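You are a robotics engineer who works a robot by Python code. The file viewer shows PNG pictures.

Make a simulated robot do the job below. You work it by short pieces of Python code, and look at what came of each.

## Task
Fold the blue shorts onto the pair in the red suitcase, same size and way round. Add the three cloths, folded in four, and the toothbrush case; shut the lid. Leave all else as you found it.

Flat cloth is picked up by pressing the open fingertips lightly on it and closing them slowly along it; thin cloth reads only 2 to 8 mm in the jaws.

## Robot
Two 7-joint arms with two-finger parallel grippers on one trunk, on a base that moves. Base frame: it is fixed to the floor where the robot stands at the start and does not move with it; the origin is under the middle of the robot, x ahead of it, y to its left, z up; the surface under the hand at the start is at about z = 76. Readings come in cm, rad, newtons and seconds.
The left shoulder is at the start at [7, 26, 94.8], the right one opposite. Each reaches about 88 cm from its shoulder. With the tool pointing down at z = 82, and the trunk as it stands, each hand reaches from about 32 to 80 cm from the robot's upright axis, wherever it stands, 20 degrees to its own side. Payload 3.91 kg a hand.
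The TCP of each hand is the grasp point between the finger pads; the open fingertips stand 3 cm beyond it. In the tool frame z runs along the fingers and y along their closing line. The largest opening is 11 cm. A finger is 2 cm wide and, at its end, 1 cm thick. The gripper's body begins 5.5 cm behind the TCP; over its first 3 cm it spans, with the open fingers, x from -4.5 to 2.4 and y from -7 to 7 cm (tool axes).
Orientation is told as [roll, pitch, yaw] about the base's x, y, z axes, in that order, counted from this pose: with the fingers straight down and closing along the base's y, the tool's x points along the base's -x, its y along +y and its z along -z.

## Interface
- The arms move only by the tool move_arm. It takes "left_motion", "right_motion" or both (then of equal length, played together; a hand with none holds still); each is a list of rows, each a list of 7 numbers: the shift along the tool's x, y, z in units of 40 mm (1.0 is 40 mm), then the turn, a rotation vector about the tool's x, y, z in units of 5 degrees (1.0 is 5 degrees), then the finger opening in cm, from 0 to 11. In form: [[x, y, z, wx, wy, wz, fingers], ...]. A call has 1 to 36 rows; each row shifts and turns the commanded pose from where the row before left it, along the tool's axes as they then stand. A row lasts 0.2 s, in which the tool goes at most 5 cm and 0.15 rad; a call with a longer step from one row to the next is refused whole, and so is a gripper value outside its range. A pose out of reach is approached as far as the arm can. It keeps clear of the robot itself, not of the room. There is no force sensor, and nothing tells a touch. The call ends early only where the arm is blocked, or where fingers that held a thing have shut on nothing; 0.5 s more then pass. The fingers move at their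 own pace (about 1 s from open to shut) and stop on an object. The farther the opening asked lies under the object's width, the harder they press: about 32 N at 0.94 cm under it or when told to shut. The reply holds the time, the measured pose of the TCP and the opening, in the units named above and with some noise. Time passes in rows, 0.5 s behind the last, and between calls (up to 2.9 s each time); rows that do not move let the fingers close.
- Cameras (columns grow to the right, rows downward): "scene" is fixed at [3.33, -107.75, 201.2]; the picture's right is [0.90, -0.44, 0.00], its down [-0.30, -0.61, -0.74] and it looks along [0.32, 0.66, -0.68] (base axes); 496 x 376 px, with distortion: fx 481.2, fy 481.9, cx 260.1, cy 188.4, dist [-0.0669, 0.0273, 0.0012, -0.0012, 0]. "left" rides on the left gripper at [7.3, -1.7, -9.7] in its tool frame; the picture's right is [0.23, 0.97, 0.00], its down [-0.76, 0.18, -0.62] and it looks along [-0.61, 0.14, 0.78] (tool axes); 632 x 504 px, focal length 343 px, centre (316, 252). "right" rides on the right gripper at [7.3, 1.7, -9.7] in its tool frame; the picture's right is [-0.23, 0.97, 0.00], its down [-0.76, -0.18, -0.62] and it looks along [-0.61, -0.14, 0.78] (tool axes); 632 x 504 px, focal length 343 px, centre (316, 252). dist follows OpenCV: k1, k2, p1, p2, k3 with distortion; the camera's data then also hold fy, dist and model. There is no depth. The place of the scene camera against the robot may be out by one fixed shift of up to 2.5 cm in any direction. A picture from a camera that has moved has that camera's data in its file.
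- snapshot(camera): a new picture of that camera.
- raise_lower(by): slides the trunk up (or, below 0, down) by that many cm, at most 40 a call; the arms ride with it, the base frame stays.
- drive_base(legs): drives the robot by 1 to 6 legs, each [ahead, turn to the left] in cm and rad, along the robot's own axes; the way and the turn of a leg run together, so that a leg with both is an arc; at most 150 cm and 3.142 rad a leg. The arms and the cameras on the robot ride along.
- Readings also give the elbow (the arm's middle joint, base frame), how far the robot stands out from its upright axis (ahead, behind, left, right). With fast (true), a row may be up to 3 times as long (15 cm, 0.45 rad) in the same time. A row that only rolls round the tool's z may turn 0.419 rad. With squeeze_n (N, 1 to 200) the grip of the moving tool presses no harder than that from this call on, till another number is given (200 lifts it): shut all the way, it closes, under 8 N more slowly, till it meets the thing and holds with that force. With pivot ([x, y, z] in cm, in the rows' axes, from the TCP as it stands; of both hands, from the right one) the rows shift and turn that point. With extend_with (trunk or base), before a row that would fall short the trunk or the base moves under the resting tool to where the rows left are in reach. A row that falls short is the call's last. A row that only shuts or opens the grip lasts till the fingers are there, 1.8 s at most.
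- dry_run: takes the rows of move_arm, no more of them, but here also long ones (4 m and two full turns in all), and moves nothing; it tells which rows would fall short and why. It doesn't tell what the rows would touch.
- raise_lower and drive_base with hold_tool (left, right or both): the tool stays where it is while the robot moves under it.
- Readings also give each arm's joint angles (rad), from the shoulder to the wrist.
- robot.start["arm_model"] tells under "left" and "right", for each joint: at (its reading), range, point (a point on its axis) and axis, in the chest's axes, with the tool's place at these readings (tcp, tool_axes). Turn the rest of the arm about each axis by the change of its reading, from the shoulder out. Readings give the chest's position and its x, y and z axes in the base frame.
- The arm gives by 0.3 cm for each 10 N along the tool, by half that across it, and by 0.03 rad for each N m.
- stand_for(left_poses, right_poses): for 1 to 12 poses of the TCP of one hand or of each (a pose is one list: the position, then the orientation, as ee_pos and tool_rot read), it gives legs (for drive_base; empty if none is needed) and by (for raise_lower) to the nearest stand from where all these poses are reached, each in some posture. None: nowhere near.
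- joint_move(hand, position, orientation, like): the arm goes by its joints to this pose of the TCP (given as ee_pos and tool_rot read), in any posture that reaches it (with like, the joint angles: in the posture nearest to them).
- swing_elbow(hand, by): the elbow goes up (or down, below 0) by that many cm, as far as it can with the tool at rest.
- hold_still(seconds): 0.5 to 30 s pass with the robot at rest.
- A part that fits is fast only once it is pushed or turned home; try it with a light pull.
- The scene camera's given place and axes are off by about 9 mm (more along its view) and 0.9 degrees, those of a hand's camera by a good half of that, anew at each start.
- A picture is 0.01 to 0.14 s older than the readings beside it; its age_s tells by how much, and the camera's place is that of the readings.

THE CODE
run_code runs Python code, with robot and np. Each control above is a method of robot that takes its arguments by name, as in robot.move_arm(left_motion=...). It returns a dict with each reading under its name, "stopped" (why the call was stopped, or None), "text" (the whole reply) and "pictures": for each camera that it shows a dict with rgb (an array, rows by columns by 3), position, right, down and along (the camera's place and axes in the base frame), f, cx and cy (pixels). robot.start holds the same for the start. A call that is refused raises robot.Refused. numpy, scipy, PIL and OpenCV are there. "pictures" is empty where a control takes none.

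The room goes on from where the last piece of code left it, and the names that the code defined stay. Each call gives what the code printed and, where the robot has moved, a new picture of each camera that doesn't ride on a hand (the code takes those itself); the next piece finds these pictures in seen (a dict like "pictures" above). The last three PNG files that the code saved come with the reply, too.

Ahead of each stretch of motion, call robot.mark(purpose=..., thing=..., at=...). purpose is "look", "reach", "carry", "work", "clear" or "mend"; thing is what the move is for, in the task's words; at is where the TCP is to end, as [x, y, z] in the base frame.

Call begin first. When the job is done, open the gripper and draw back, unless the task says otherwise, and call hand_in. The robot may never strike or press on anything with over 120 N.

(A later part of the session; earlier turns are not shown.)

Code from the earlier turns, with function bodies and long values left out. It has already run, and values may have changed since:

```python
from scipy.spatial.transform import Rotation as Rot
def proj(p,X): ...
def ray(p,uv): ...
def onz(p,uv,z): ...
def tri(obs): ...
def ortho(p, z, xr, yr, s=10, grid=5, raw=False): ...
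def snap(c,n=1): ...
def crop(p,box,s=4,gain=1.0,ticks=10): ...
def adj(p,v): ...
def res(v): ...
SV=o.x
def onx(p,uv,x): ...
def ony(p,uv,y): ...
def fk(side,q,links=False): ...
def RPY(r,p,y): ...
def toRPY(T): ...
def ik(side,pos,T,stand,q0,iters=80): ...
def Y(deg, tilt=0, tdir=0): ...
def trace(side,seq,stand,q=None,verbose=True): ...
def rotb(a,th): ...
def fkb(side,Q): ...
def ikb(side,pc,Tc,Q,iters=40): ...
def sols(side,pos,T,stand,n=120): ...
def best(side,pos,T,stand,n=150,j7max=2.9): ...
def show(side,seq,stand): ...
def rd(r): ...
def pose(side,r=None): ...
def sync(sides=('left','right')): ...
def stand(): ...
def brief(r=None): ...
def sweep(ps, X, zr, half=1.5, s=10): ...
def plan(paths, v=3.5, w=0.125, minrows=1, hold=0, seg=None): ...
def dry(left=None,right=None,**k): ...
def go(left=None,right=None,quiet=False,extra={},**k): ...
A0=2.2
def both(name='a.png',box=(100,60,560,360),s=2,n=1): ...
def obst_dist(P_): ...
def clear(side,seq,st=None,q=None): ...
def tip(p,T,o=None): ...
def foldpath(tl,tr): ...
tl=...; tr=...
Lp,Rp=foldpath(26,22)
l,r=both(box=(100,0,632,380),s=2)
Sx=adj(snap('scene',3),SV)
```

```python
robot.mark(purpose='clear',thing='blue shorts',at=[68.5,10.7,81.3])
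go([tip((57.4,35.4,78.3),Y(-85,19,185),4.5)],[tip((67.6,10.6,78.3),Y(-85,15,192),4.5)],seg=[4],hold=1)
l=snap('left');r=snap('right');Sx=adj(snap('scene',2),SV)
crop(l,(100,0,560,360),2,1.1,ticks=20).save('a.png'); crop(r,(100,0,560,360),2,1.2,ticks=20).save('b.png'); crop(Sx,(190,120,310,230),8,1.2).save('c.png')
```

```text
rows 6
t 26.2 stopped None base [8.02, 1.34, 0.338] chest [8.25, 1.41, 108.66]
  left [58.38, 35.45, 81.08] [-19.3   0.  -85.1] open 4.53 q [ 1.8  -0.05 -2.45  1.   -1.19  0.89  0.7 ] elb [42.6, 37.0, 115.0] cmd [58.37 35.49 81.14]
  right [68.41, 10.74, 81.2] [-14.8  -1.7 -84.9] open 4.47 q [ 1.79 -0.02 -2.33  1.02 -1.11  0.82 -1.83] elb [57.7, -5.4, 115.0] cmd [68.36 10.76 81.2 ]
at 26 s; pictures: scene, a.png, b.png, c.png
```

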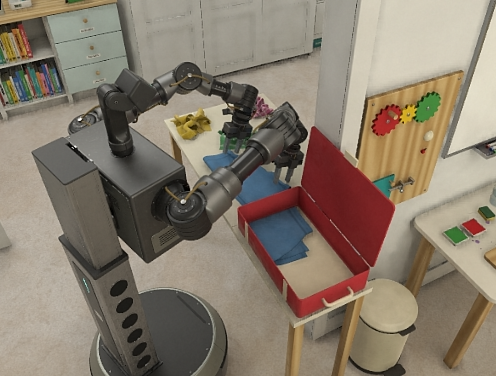

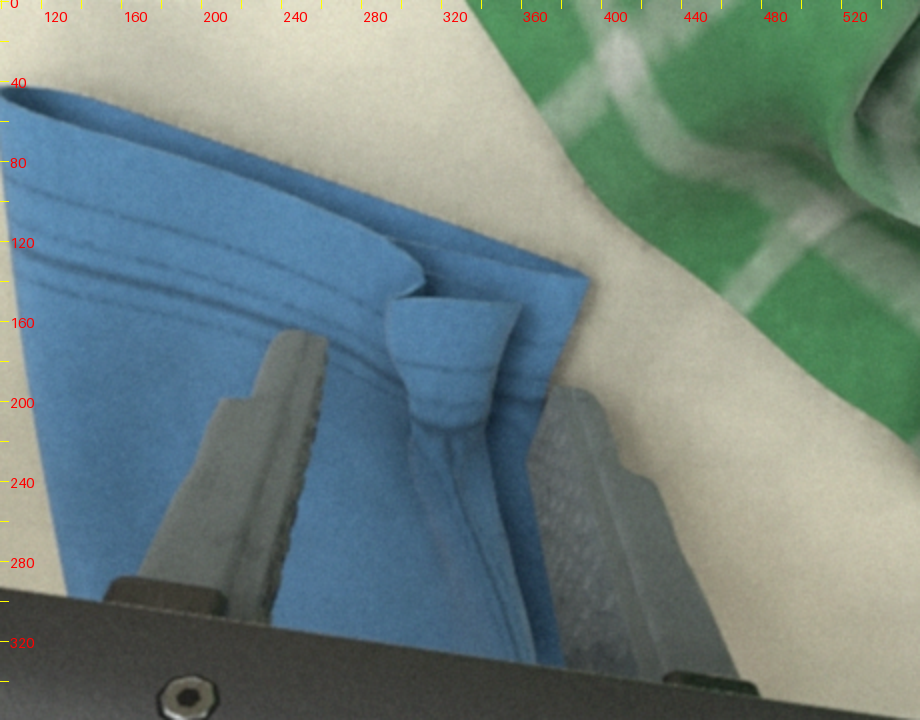

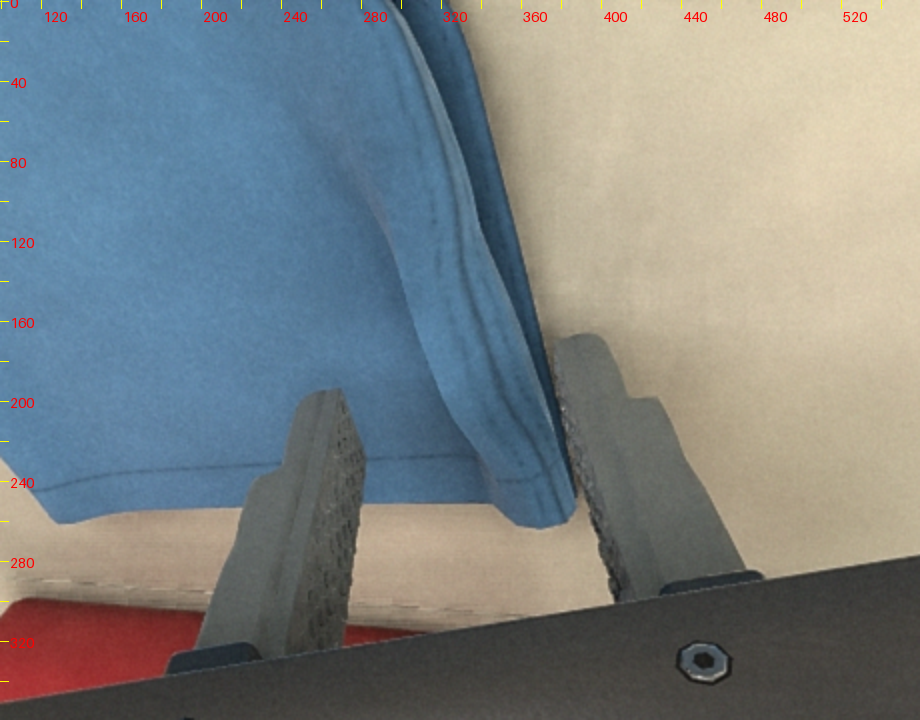

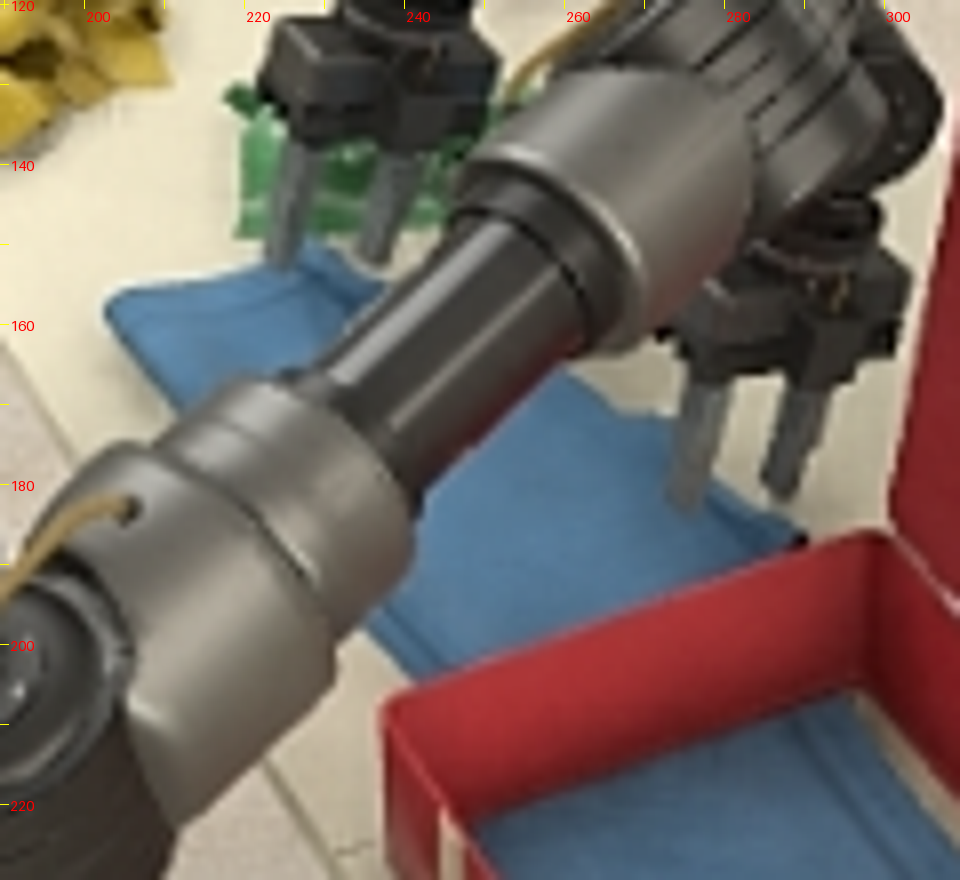

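```python
robot.mark(purpose='reach',thing='blue shorts',at=[50,17.5,79.3])
Lp=[tip((57,35,84),Y(-92,12,185),5),tip((48.5,21,93),Y(-175,9,5),6)]
Rp=[tip((67.3,11.5,84),Y(-92,12,192),5),tip((66,19,95),Y(-175,8,185),6)]
d=dry(Lp,Rp,v=3.5)
if 'every row' in d['text']:
    go(Lp,Rp,v=3.5)
    l=snap('left',2);r=snap('right',2);Sx=adj(snap('scene',2),SV)
    ortho(l,76.8,(35,80),(-10,50),s=16).save('a.png'); ortho(r,76.8,(35,80),(-10,50),s=16).save('b.png')
```

```text
rows 15 every row is in reach
rows 15
t 29.7 stopped None base [8.02, 1.34, 0.338] chest [8.27, 1.41, 108.66]
  left [48.06, 20.9, 95.91] [  -0.2    8.9 -175.1] open 6.03 q [ 2.3   0.11 -2.02  2.07 -0.93  0.32  0.12] elb [33.2, 39.3, 132.9] cmd [48.03 20.96 95.96]
  right [66.48, 19.09, 97.97] [  -0.1   -8.  -174.9] open 5.97 q [ 2.07 -0.24 -2.37  0.86 -1.22  1.09 -0.27] elb [50.8, 0.7, 124.1] cmd [66.42 19.04 97.97]
at 30 s; pictures: scene, a.png, b.png
```

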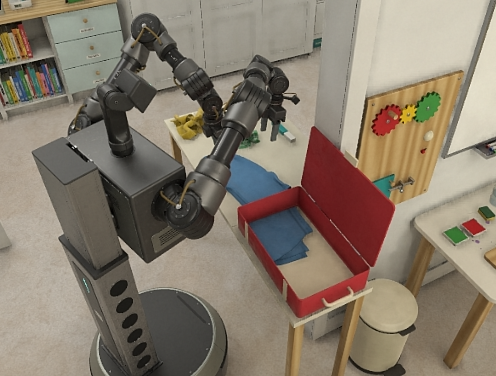

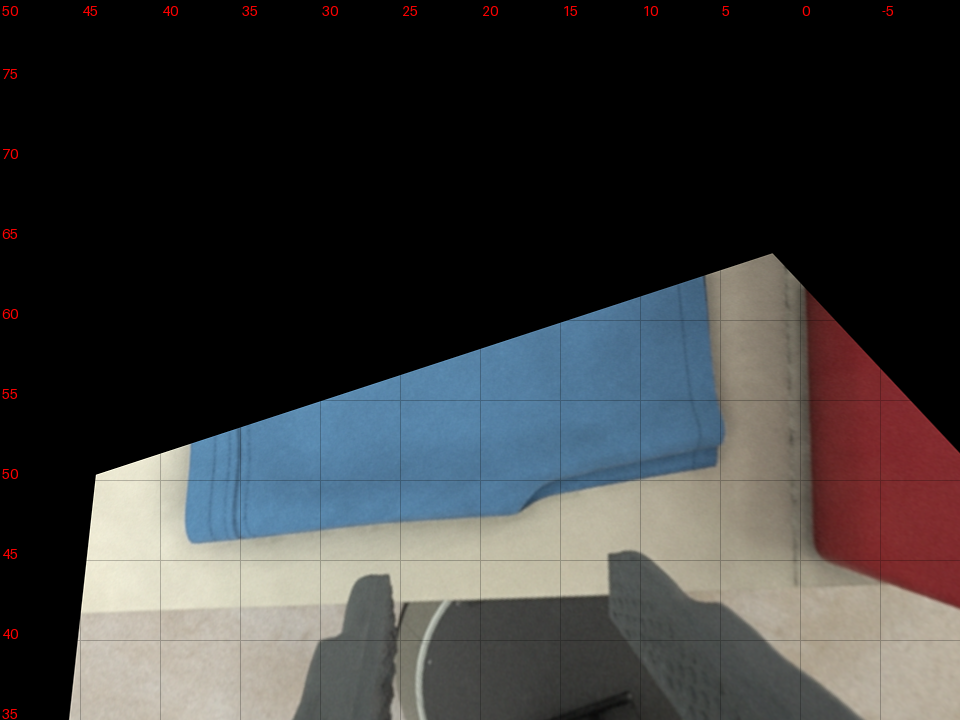

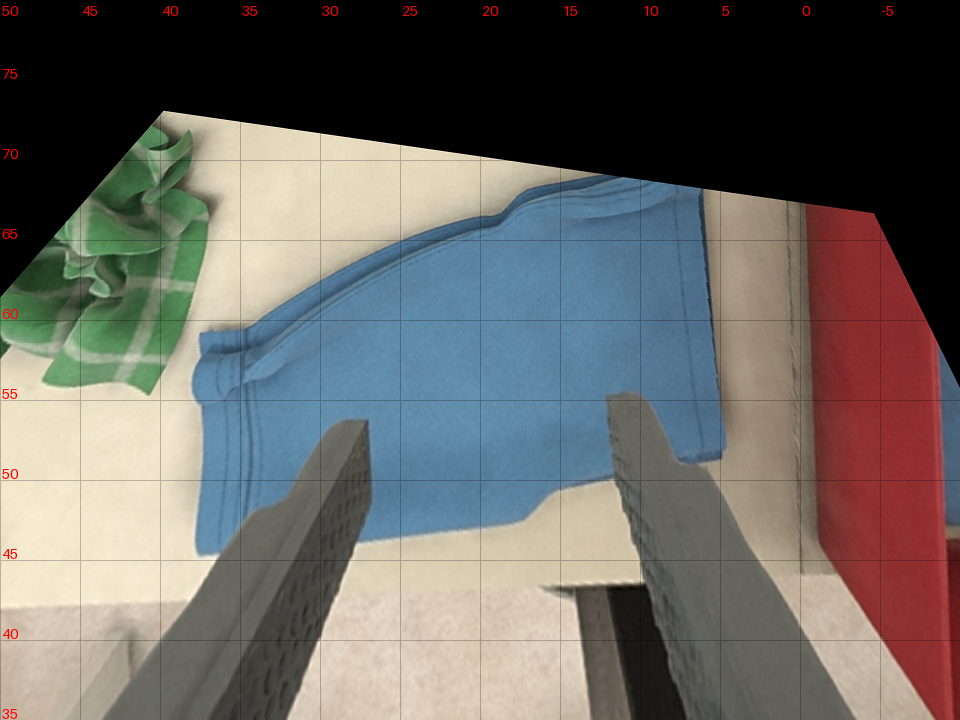

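```python
TL=Y(-175,12,5); TR=Y(-175,12,185)
Lp=[tip((50.6,18.3,81),TL,6.2),tip((51,18.2,76.2),TL,6.2)]
Rp=[tip((63.7,19.3,81),TR,6.2),tip((63.2,19.2,76.2),TR,6.2)]
d=dry(Lp,Rp,v=[3,1.3])
if 'every row' in d['text']:
    go(Lp,Rp,v=[3,1.3],hold=1)
    l,r=both()
```

```text
rows 10 every row is in reach
rows 11
t 32.2 stopped None base [8.02, 1.34, 0.338] chest [8.1, 1.35, 108.83]
  left [50.36, 18.12, 79.52] [  -0.2   12.1 -175.1] open 6.05 q [ 1.94 -0.07 -2.19  1.96 -0.88 -0.09  0.13] elb [41.6, 35.2, 120.5] cmd [50.38 18.15 79.13]
  right [63.94, 19.27, 79.55] [  -0.1  -11.5 -175. ] open 6.0 q [ 1.73 -0.17 -2.23  0.94 -1.11  0.72 -0.14] elb [55.2, -0.1, 112.9] cmd [63.82 19.25 79.13]
at 32 s; pictures: scene, a.png
```

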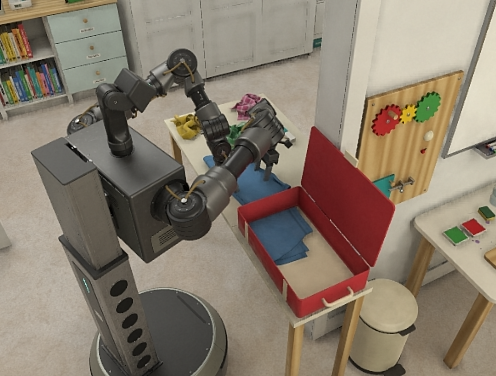

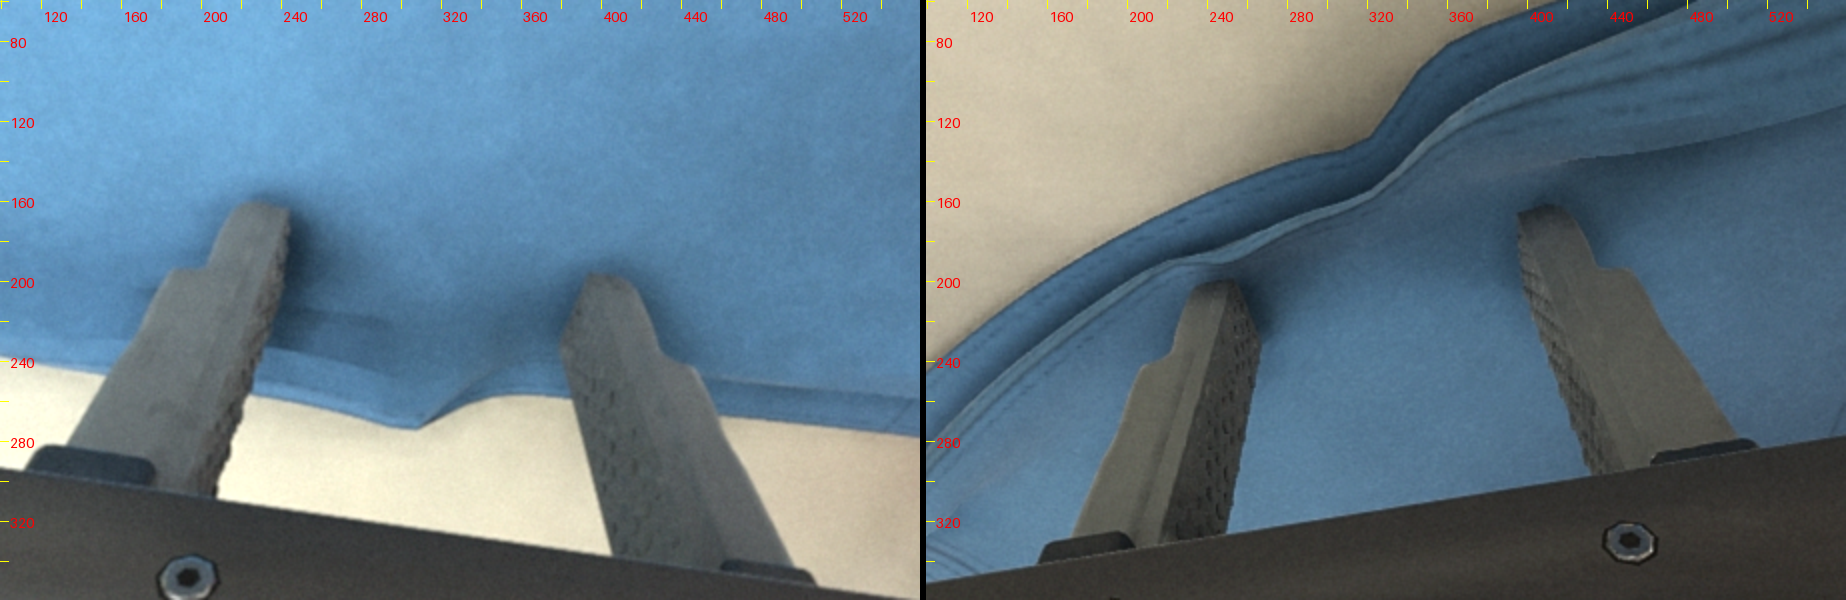

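```python
go([(None,None,0)],[(None,None,0)],seg=[9],hold=2)
l,r=both()
```

```text
rows 12
t 40.5 stopped None base [8.02, 1.34, 0.338] chest [8.09, 1.34, 108.81]
  left [50.41, 18.11, 79.61] [  -0.1   12.3 -175.1] open 0.82 q [ 1.94 -0.07 -2.18  1.96 -0.88 -0.09  0.13] elb [41.5, 35.3, 120.6] cmd [50.38 18.15 79.13]
  right [63.87, 19.28, 79.59] [  -0.1  -12.  -175.2] open 0.8 q [ 1.73 -0.18 -2.23  0.93 -1.11  0.73 -0.15] elb [55.1, 0.0, 112.8] cmd [63.82 19.25 79.13]
at 41 s; pictures: scene, a.png
```

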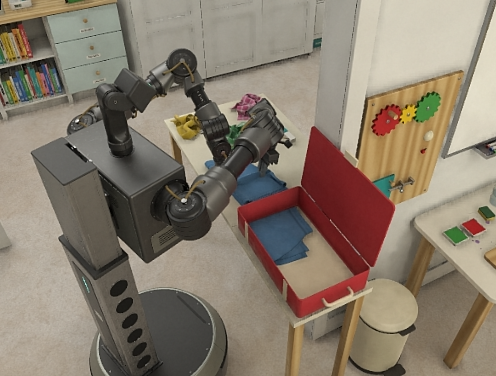

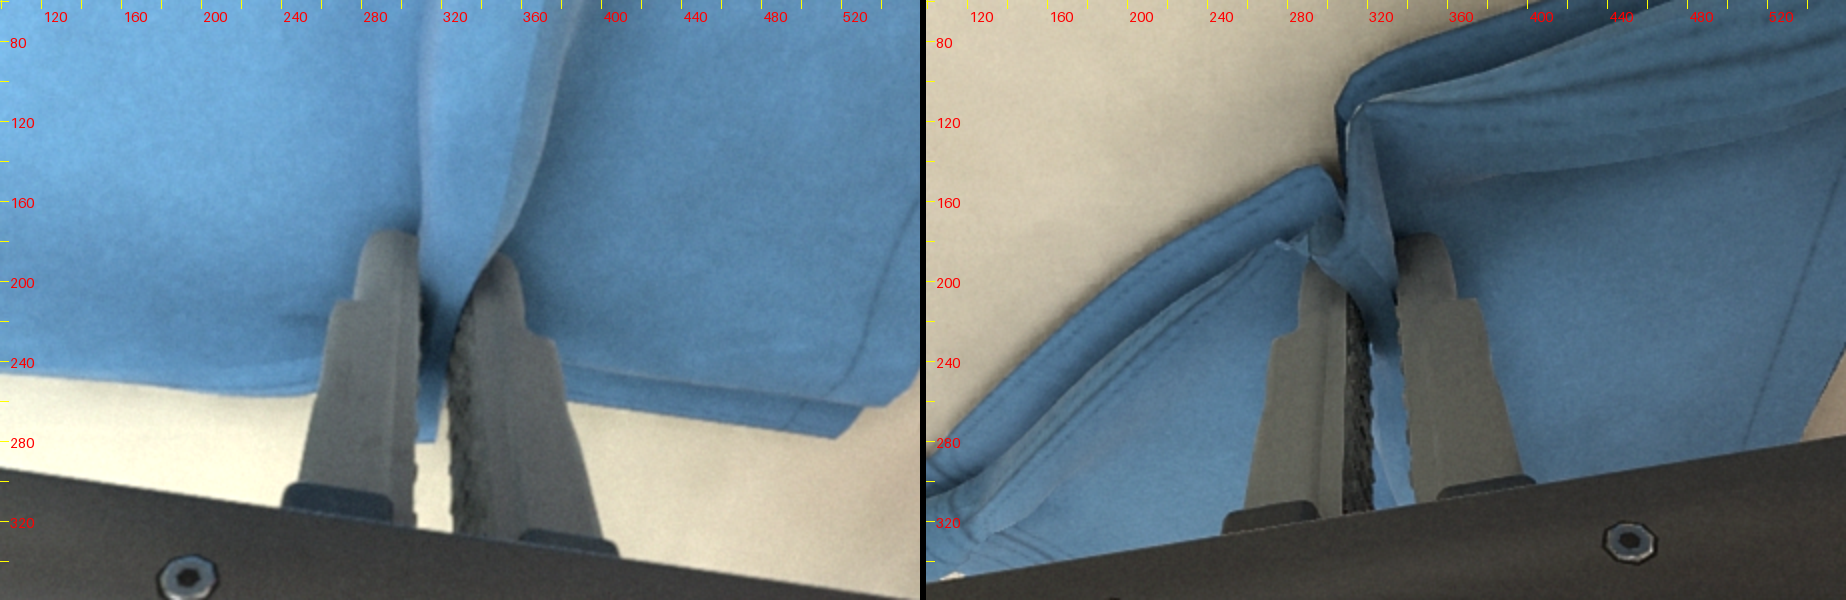

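```python
def pair(c,phi,sep=12.25,tl=12,tr=12,fw=0,ol=None,orr=None):
    u=np.array([np.cos(np.radians(phi)),np.sin(np.radians(phi)),0]); c=np.array(c,float)
    F=Rot.from_rotvec(-u*np.radians(fw)).as_matrix()
    return tip(c+u*sep/2,F@Y(phi,tl,phi+180),ol),tip(c-u*sep/2,F@Y(phi,tr,phi),orr)
robot.mark(purpose='carry',thing='blue shorts',at=[57,-11,108])
seq=[pair((57.1,18.7,86),185),pair((56.5,18.5,96),175),pair((55.5,17,106),122)]
Lp=[a for a,b in seq]; Rp=[b for a,b in seq]
d=dry(Lp,Rp,v=2.5,w=0.1)
if 'every row' in d['text']:
    go(Lp,Rp,v=2.5,w=0.1)
    l,r=both(box=(100,0,632,380)); Sx=adj(snap('scene',3),SV); crop(Sx,(170,60,330,230),6,1.2).save('c.png')
```

```text
rows 19 every row is in reach
rows 19
t 44.8 stopped None base [8.02, 1.34, 0.338] chest [8.26, 1.42, 108.73]
  left [51.98, 22.69, 108.94] [  0.1  11.8 122.1] open 0.75 q [ 2.48  0.22 -2.08  1.77 -0.84  0.76 -1.21] elb [27.3, 41.5, 137.4] cmd [ 51.92  22.72 108.93]
  right [59.09, 11.3, 108.98] [ -0.2 -12.1 122.3] open 0.72 q [ 2.3   0.25 -1.9   1.56 -1.21  0.8   1.19] elb [52.5, -17.3, 133.0] cmd [ 59.08  11.28 108.93]
at 47 s; pictures: scene, c.png
```

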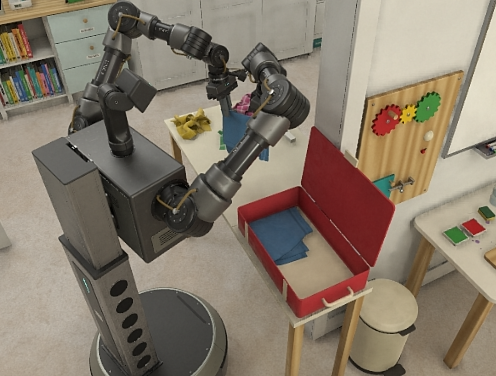

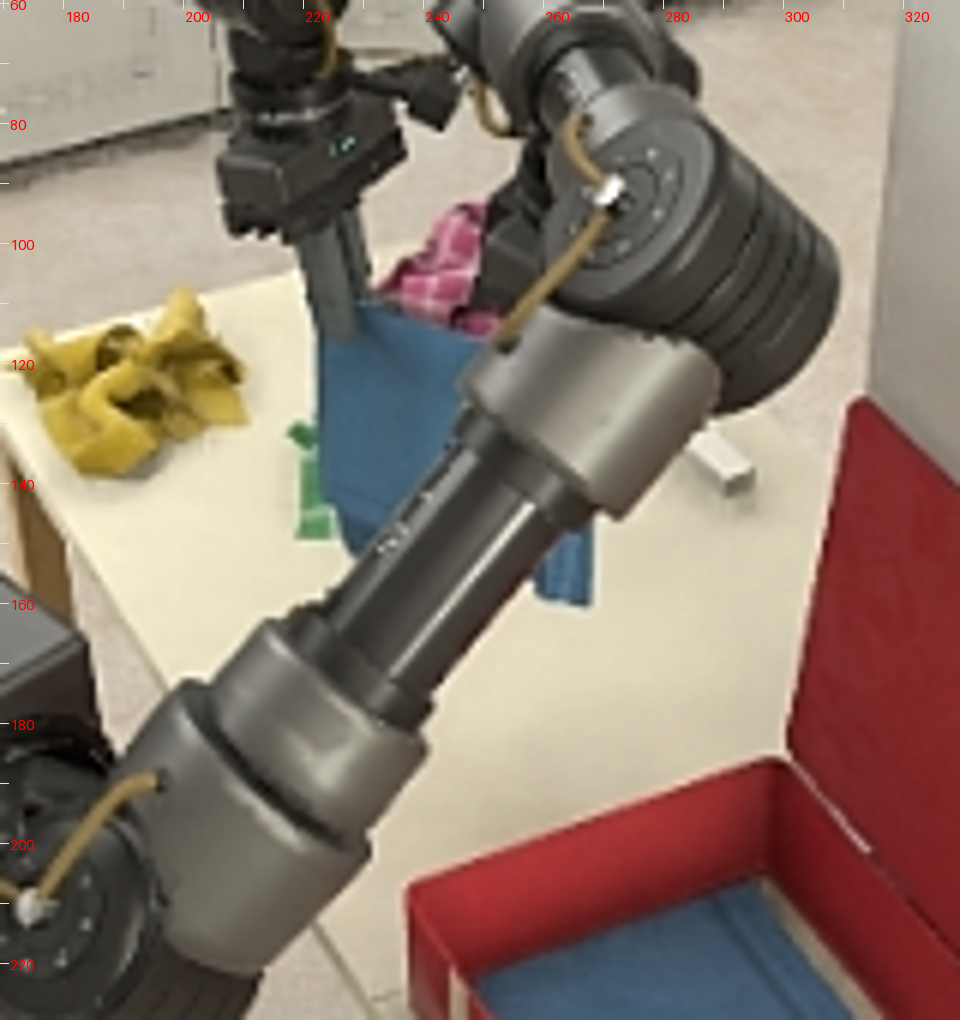

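```python
r=rd(robot.drive_base(legs=[[0,-0.52]])); sync(); brief()
l,r=both(box=(100,0,632,380)); Sx=adj(snap('scene',3),SV); crop(Sx,(190,100,370,300),6,1.2).save('c.png')
ortho(r,77,(35,85),(-50,15),s=16).save('b.png')
l,r=both('a.png',box=(100,0,632,380))
```

```text
t 49.2 stopped None base [8.39, 1.53, -0.172] chest [8.31, 1.35, 108.73]
  left [56.86, -1.56, 108.91] [ 0.1 11.9 92.3] open 0.75 q [ 2.48  0.22 -2.08  1.77 -0.84  0.76 -1.22] elb [44.6, 27.0, 137.3] cmd [ 56.86  -1.56 108.91]
  right [57.48, -15.03, 108.9] [ -0.2 -12.1  92.6] open 0.7 q [ 2.3   0.25 -1.89  1.56 -1.21  0.8   1.2 ] elb [37.7, -36.6, 133.0] cmd [ 57.48 -15.03 108.9 ]
at 50 s; pictures: scene, c.png, b.png
```

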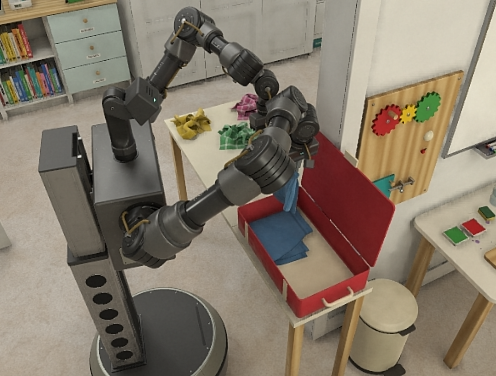

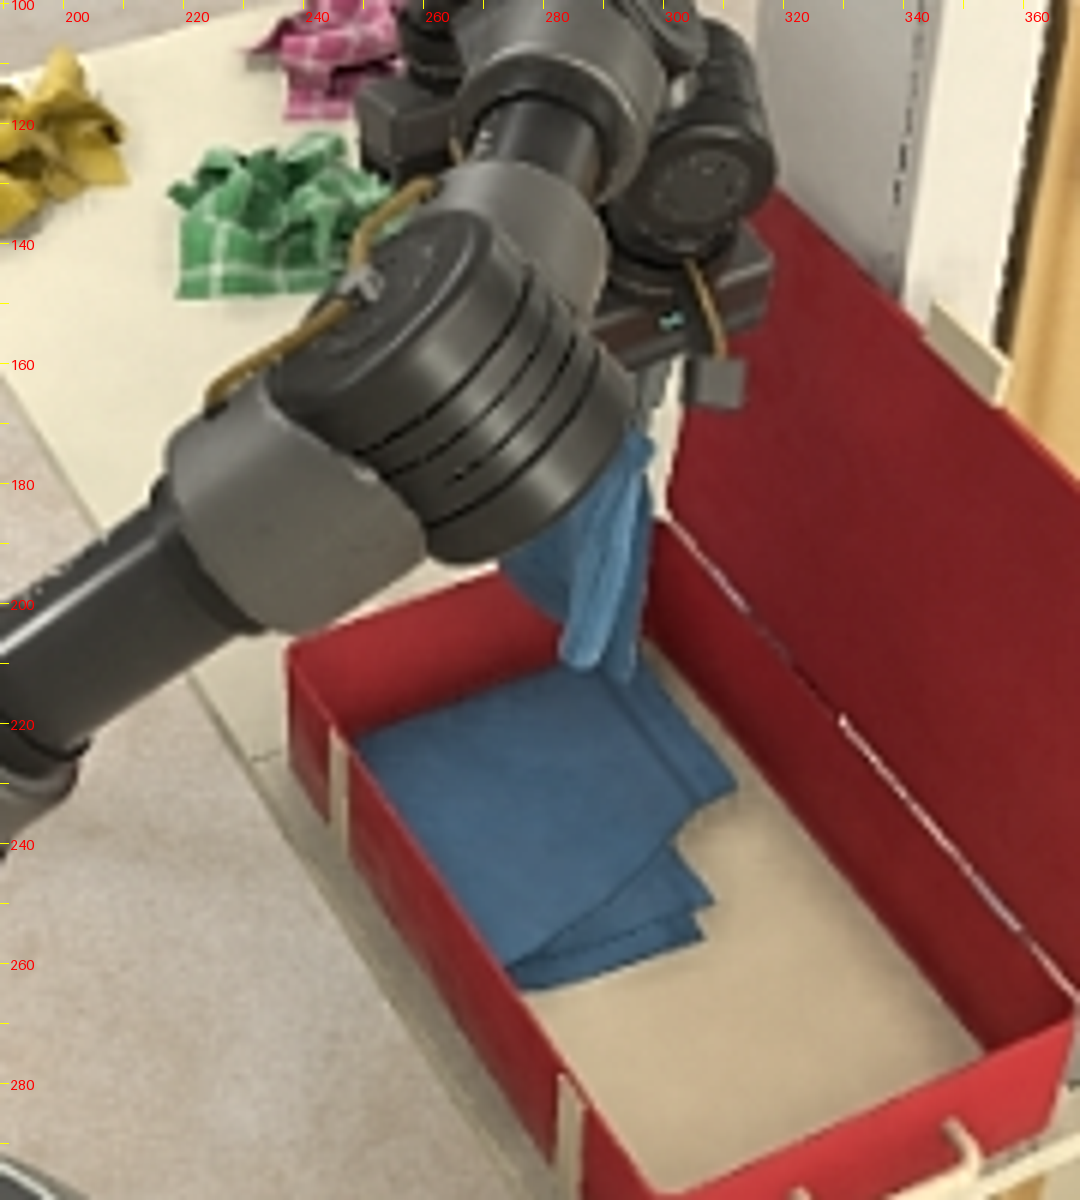

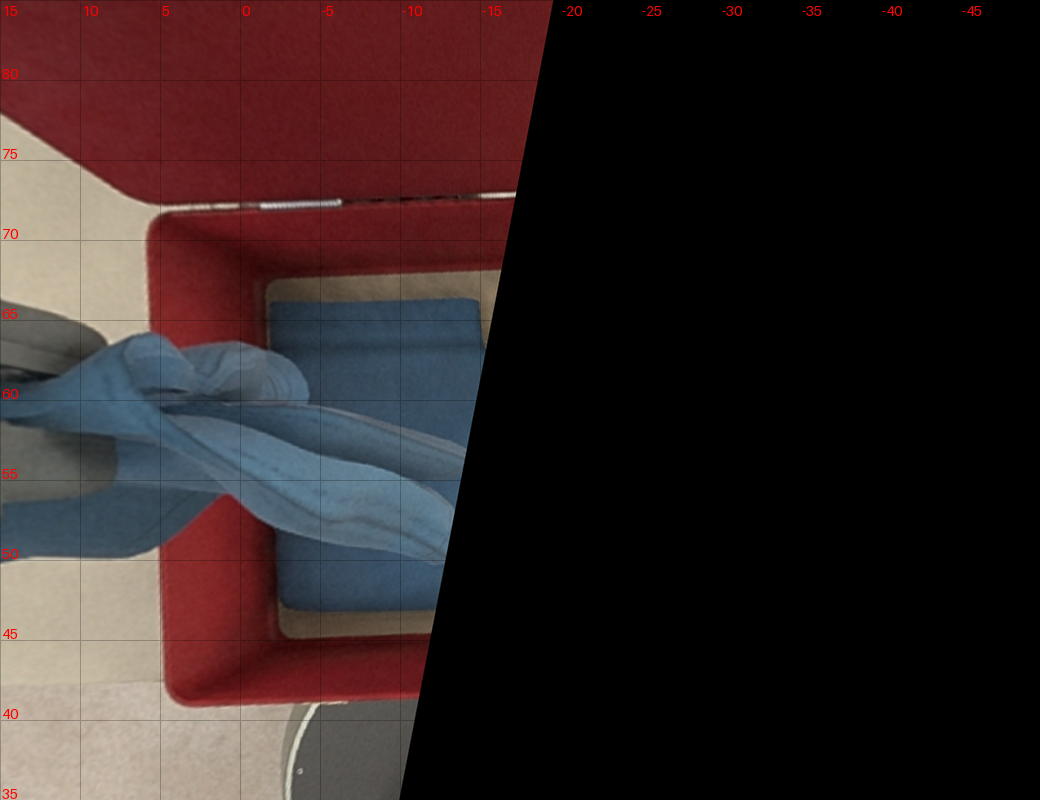

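```python
crop(l,(60,0,600,360),2,1.2,ticks=20).save('a.png'); crop(r,(60,0,600,360),2,1.4,ticks=20).save('b.png')
RB=r; LB=l
ortho(l,77,(35,85),(-25,25),s=16).save('c.png')
```

```text
at 50 s; pictures: a.png, b.png, c.png
```

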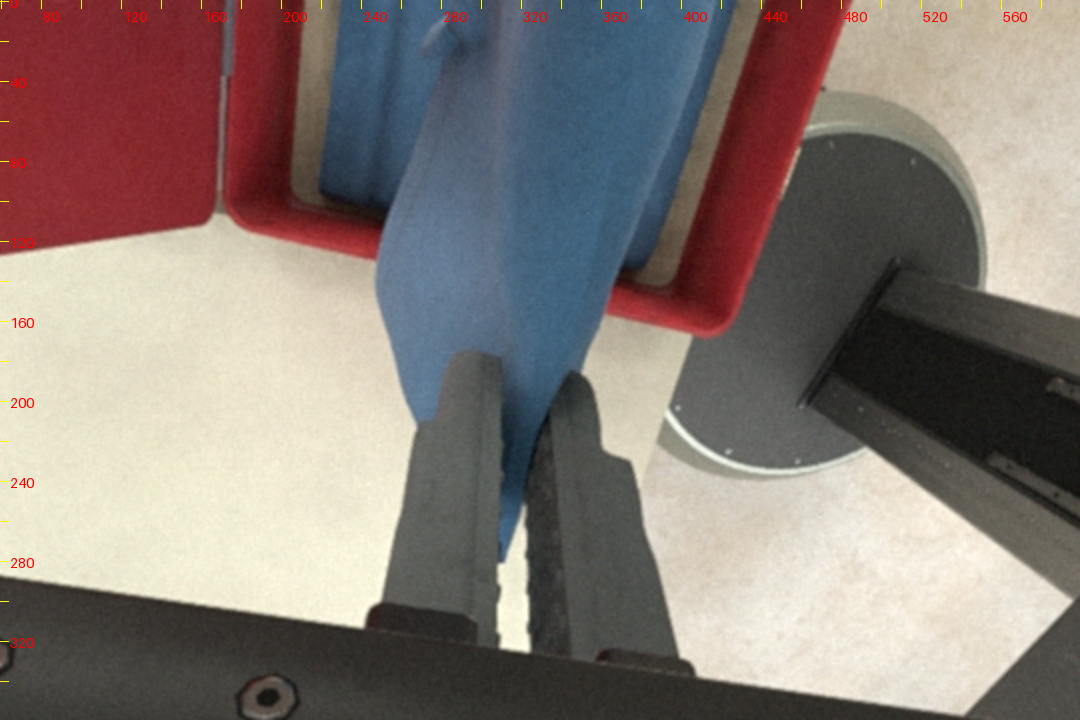

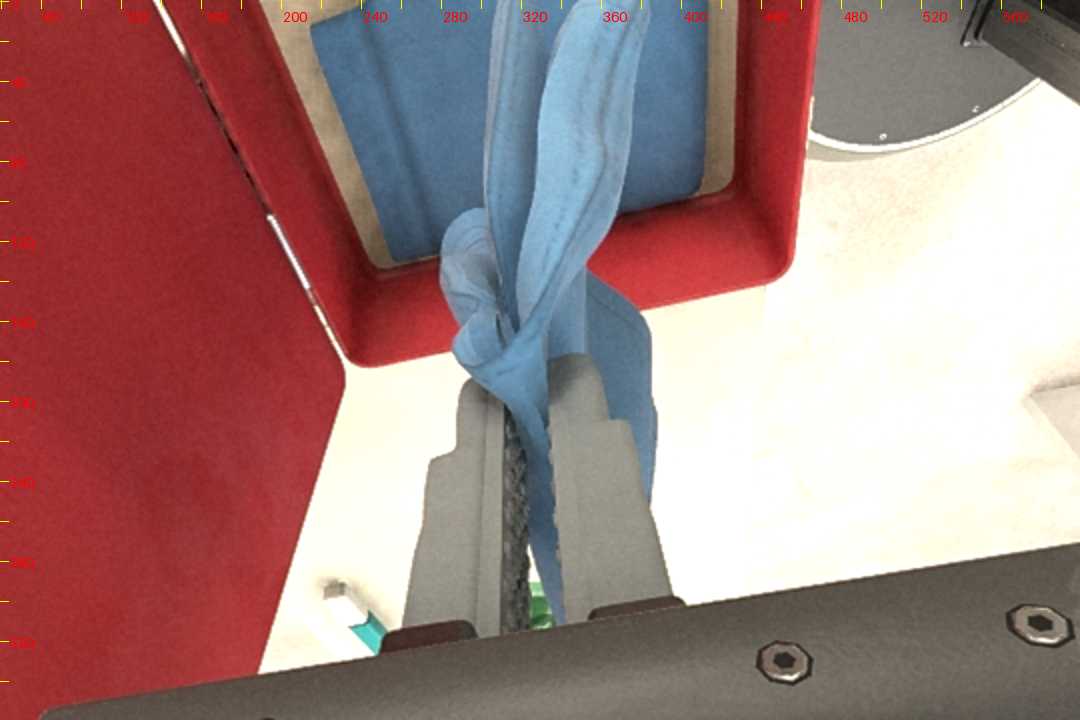

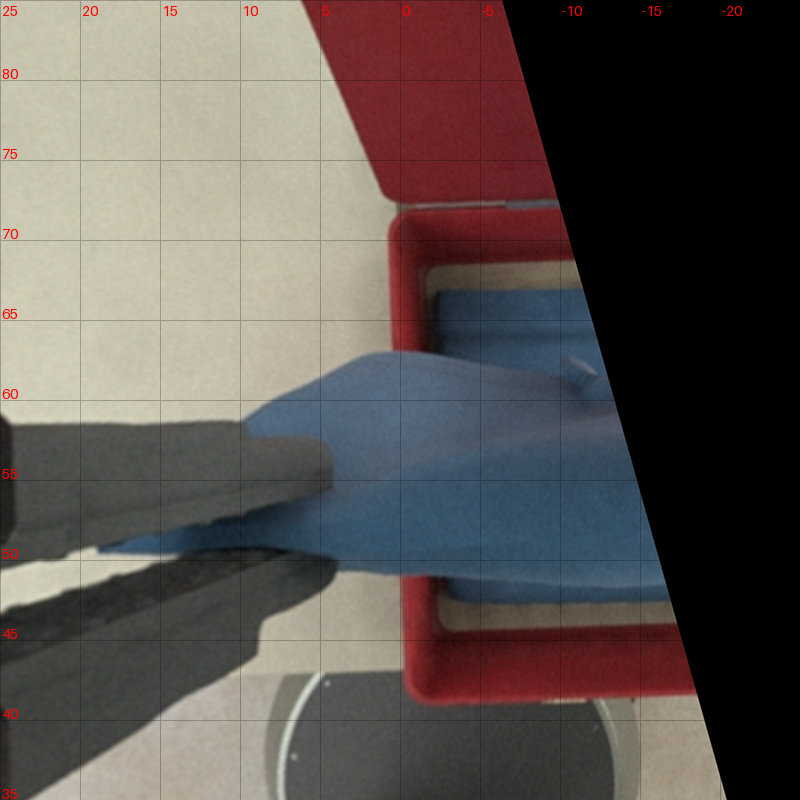

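```python
robot.mark(purpose='carry',thing='blue shorts',at=[50.3,-12.3,82.5])
def sy(x,y57=-12.1): return y57+(x-57)*np.tan(np.radians(A0))
seq=[pair((61.5,sy(61.5)-0.3,101),92.3,fw=14),pair((64.3,sy(64.3),94.7),92.3,fw=22),pair((62,sy(62),90.7),92.3,fw=26),pair((58.5,sy(58.5),87.2),92.3,fw=26)]
Lp=[a for a,b in seq]; Rp=[b for a,b in seq]
clear('left',[(p,T) for p,T,o in Lp]); clear('right',[(p,T) for p,T,o in Rp])
d=dry(Lp,Rp,v=[2.5,2,1.5,1.5],w=0.1)
if 'every row' in d['text']:
    go(Lp,Rp,v=[2.5,2,1.5,1.5],w=0.1)
    l,r=both('a.png',box=(60,0,600,380)); Sx=adj(snap('scene',3),SV); crop(Sx,(220,150,350,290),7,1.2).save('c.png')
```

```text
l [ 60.5  -5.5 103.8] err 0.0 [ 2.36  0.11 -2.04  1.78 -0.91  0.4  -1.22] elb [ 47.  23. 135.] clear [31.9, 19.8, 14.1]
l [62.9 -5.1 97.4] err 0.0 [ 2.22  0.11 -2.04  1.85 -0.96  0.08 -1.22] elb [ 51.  22. 130.] clear [28.8, 18.8, 12.9]
l [60.4 -5.2 93.3] err 0.0 [ 2.13  0.08 -2.01  1.97 -1.03 -0.12 -1.1 ] elb [ 52.  20. 128.] clear [26.7, 21.3, 15.9]
l [56.9 -5.4 89.8] err 0.0 [ 2.07  0.03 -1.99  2.07 -1.09 -0.24 -0.96] elb [ 53.  18. 126.] clear [24.7, 22.6, 19.1]
r [ 61.1 -19.  103.8] err 0.0 [ 2.21  0.39 -1.9   1.73 -1.08  0.43  1.21] elb [ 38. -42. 129.] clear [39.2, 21.9, 14.8]
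r [ 63.5 -18.6  97.4] err 0.0 [ 2.07  0.42 -1.9   1.81 -1.    0.13  1.2 ] elb [ 40. -43. 125.] clear [35.2, 21.4, 12.9]
r [ 61.  -18.7  93.3] err 0.0 [ 1.98  0.47 -1.88  1.98 -0.99 -0.09  1.26] elb [ 40. -45. 122.] clear [34.2, 22.2, 15.8]
r [ 57.5 -18.8  89.8] err 0.0 [ 1.91  0.51 -1.88  2.12 -1.01 -0.22  1.33] elb [ 40. -47. 119.] clear [33.5, 24.1, 19.0]
rows 14 every row is in reach
rows 14
t 52.8 stopped None base [8.39, 1.53, -0.172] chest [8.31, 1.4, 108.64]
  left [56.94, -5.22, 89.84] [-26.6  10.9  86.8] open 0.75 q [ 2.22 -0.06 -2.2   2.09 -0.82 -0.2  -0.92] elb [49.3, 15.7, 130.1] cmd [56.94 -5.35 89.84]
  right [57.42, -18.8, 89.82] [-26.6 -10.9  97.5] open 0.7 q [ 1.99  0.48 -2.    2.13 -0.9  -0.21  1.35] elb [40.0, -45.8, 121.6] cmd [ 57.49 -18.84  89.84]
at 53 s; pictures: scene, c.png
```

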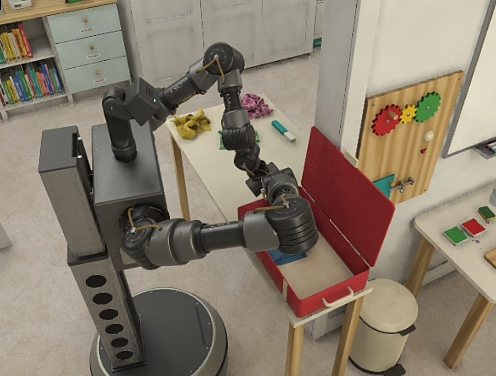

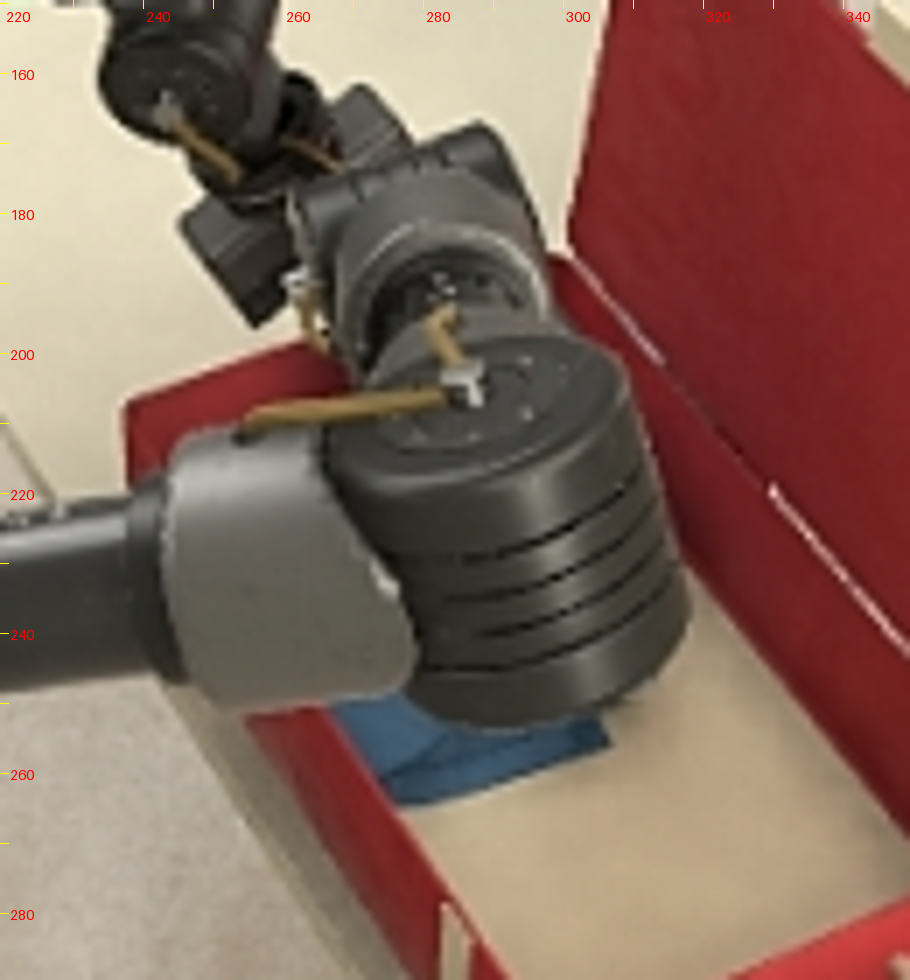

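```python
crop(l,(60,0,632,360),2,1.2,ticks=20).save('d.png'); crop(r,(60,0,632,360),2,1.3,ticks=20).save('e.png')
```

```text
at 53 s; pictures: d.png, e.png
```

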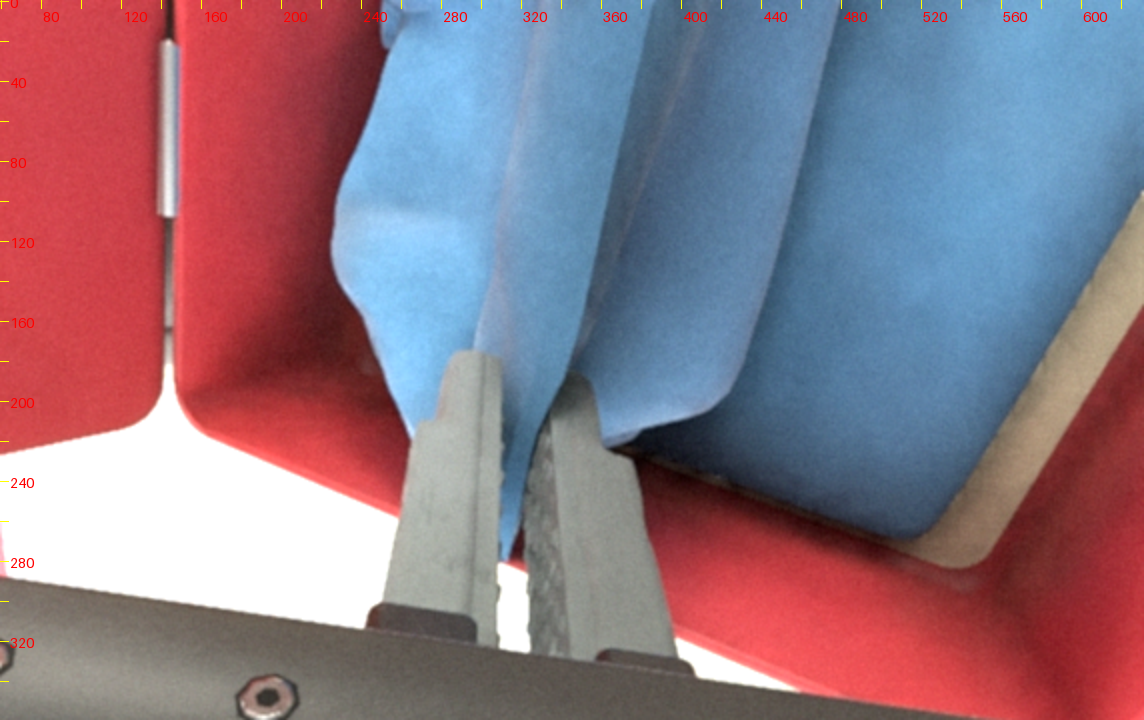

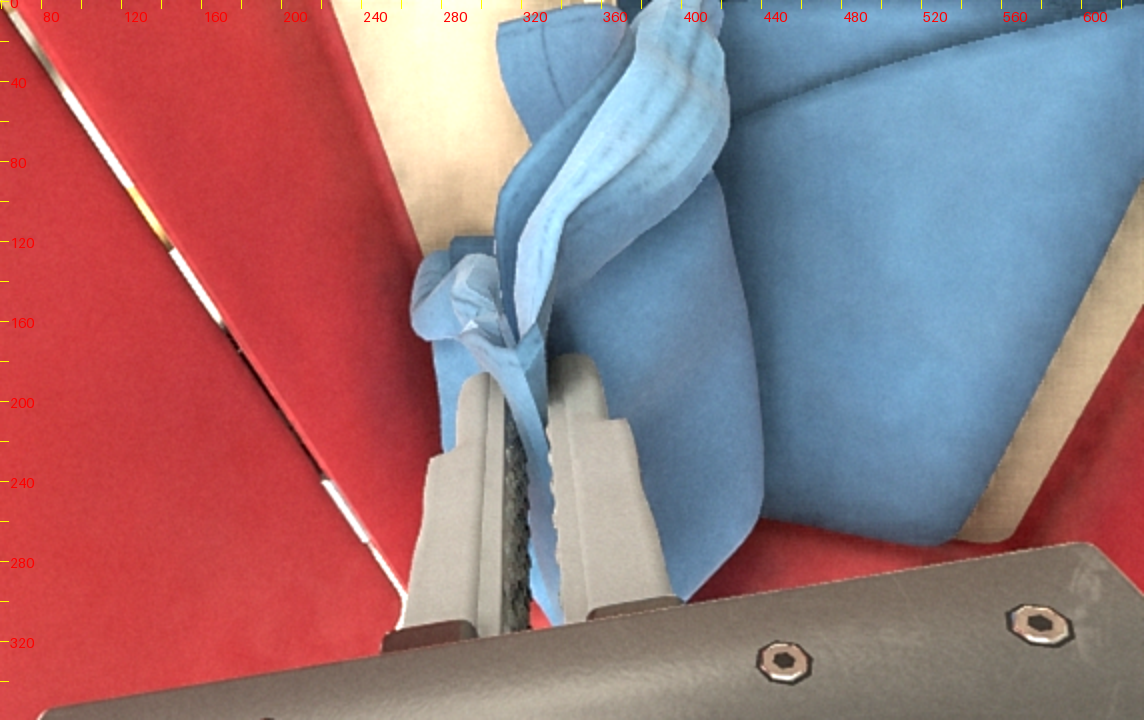

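```python
seq=[pair((54.2,sy(54.2),84.6),92.3,fw=17),pair((51.5,sy(51.5),82.2),92.3,fw=9),pair((50.3,sy(50.3),80.2),92.3,fw=4)]
Lp=[a for a,b in seq]; Rp=[b for a,b in seq]
d=dry(Lp,Rp,v=1.4,w=0.08)
if 'every row' in d['text']:
    go(Lp,Rp,v=1.4,w=0.08)
    l=snap('left');r=snap('right')
    crop(l,(0,0,632,360),2,1.1,ticks=20).save('d.png'); crop(r,(0,0,632,360),2,1.2,ticks=20).save('e.png')
```

```text
rows 9 every row is in reach
rows 9
t 55.5 stopped None base [8.39, 1.53, -0.172] chest [8.29, 1.4, 108.73]
  left [49.74, -5.59, 83.11] [-3.9 11.9 91.6] open 0.72 q [ 2.04 -0.01 -2.18  2.08 -0.7  -0.03 -0.93] elb [53.1, 16.9, 124.3] cmd [49.82 -5.62 83.13]
  right [50.4, -19.08, 83.19] [ -4. -12.  93.] open 0.68 q [ 1.89  0.45 -2.04  2.11 -0.93  0.05  1.41] elb [41.7, -45.1, 118.6] cmd [ 50.37 -19.11  83.13]
at 56 s; pictures: scene, d.png, e.png
```

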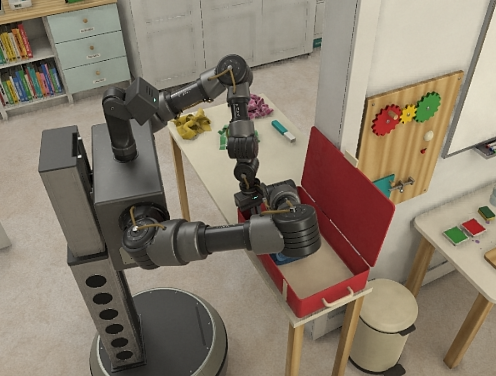

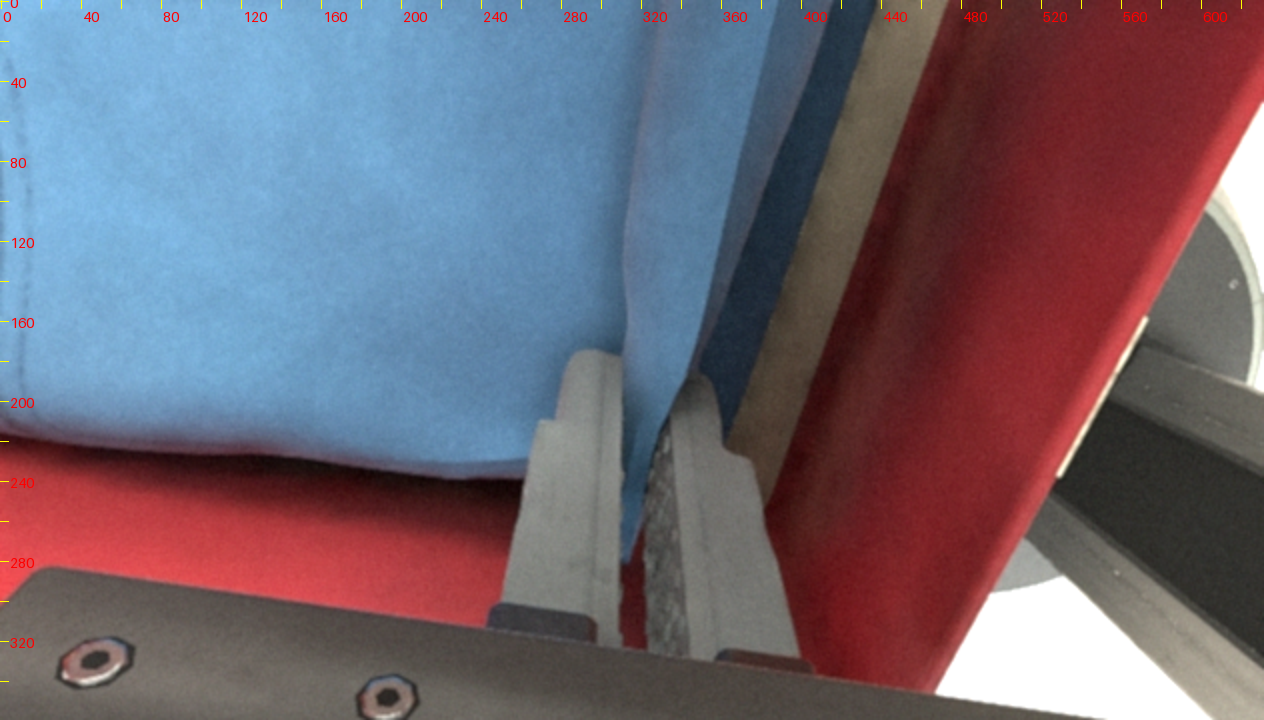

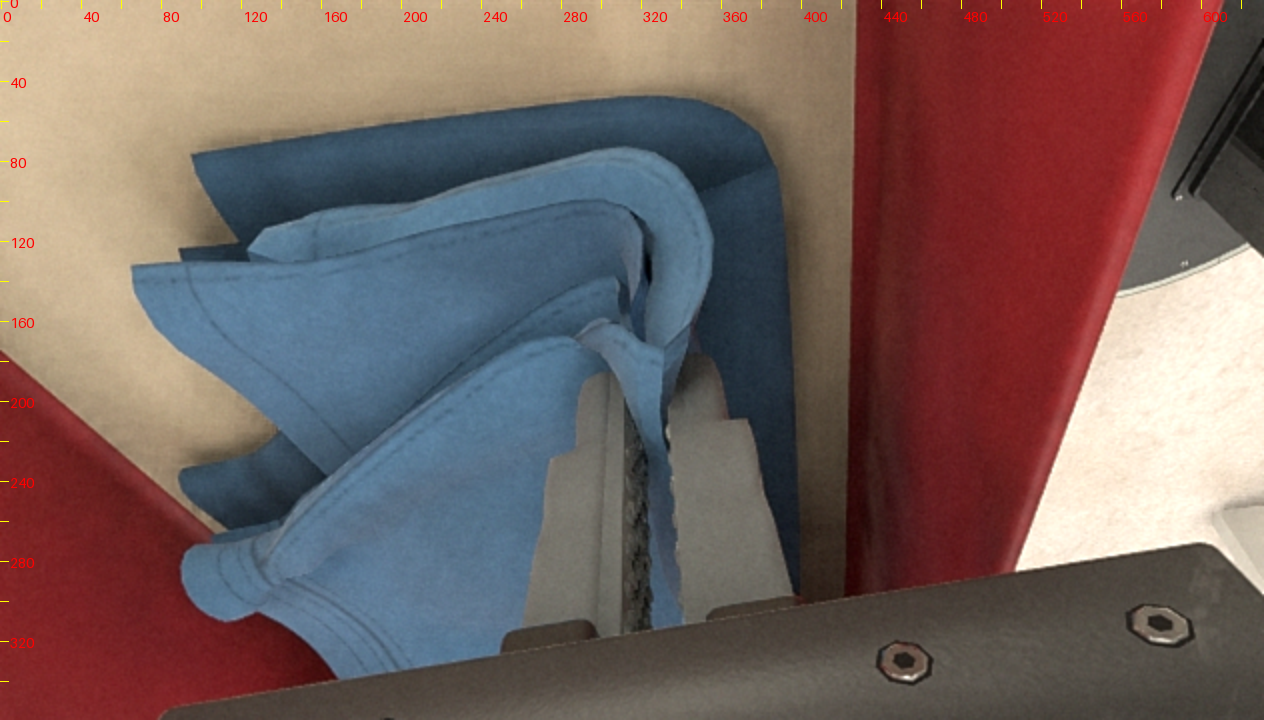

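```python
for z in (78,79,80): print(z,onz(r,(92,290),z),onz(r,(170,340),z),onz(r,(66,133),z),onz(r,(124,124),z),onz(r,(355,120),z))
print('ref',onz(r,(90,238),77),onz(r,(96,77),76.6),onz(r,(89,124),76.8),onz(r,(395,200),77))
ortho(l,79,(42,70),(-16,2),s=30).save('d.png')
```

```text
78 [ 68.46 -10.79  78.  ] [67.17 -2.13 78.  ] [ 60.88 -22.2   78.  ] [ 58.14 -22.15  78.  ] [ 48.64 -20.66  78.  ]
79 [ 66.93 -12.14  79.  ] [65.74 -4.15 79.  ] [ 59.93 -22.67  79.  ] [ 57.4  -22.62  79.  ] [ 48.63 -21.24  79.  ]
80 [ 65.4  -13.49  80.  ] [64.31 -6.16 80.  ] [ 58.98 -23.14  80.  ] [ 56.66 -23.09  80.  ] [ 48.63 -21.83  80.  ]
ref [ 65.87 -14.94  77.  ] [ 59.01 -23.61  76.6 ] [ 60.62 -21.86  76.8 ] [ 46.96 -15.01  77.  ]
at 56 s; pictures: d.png
```

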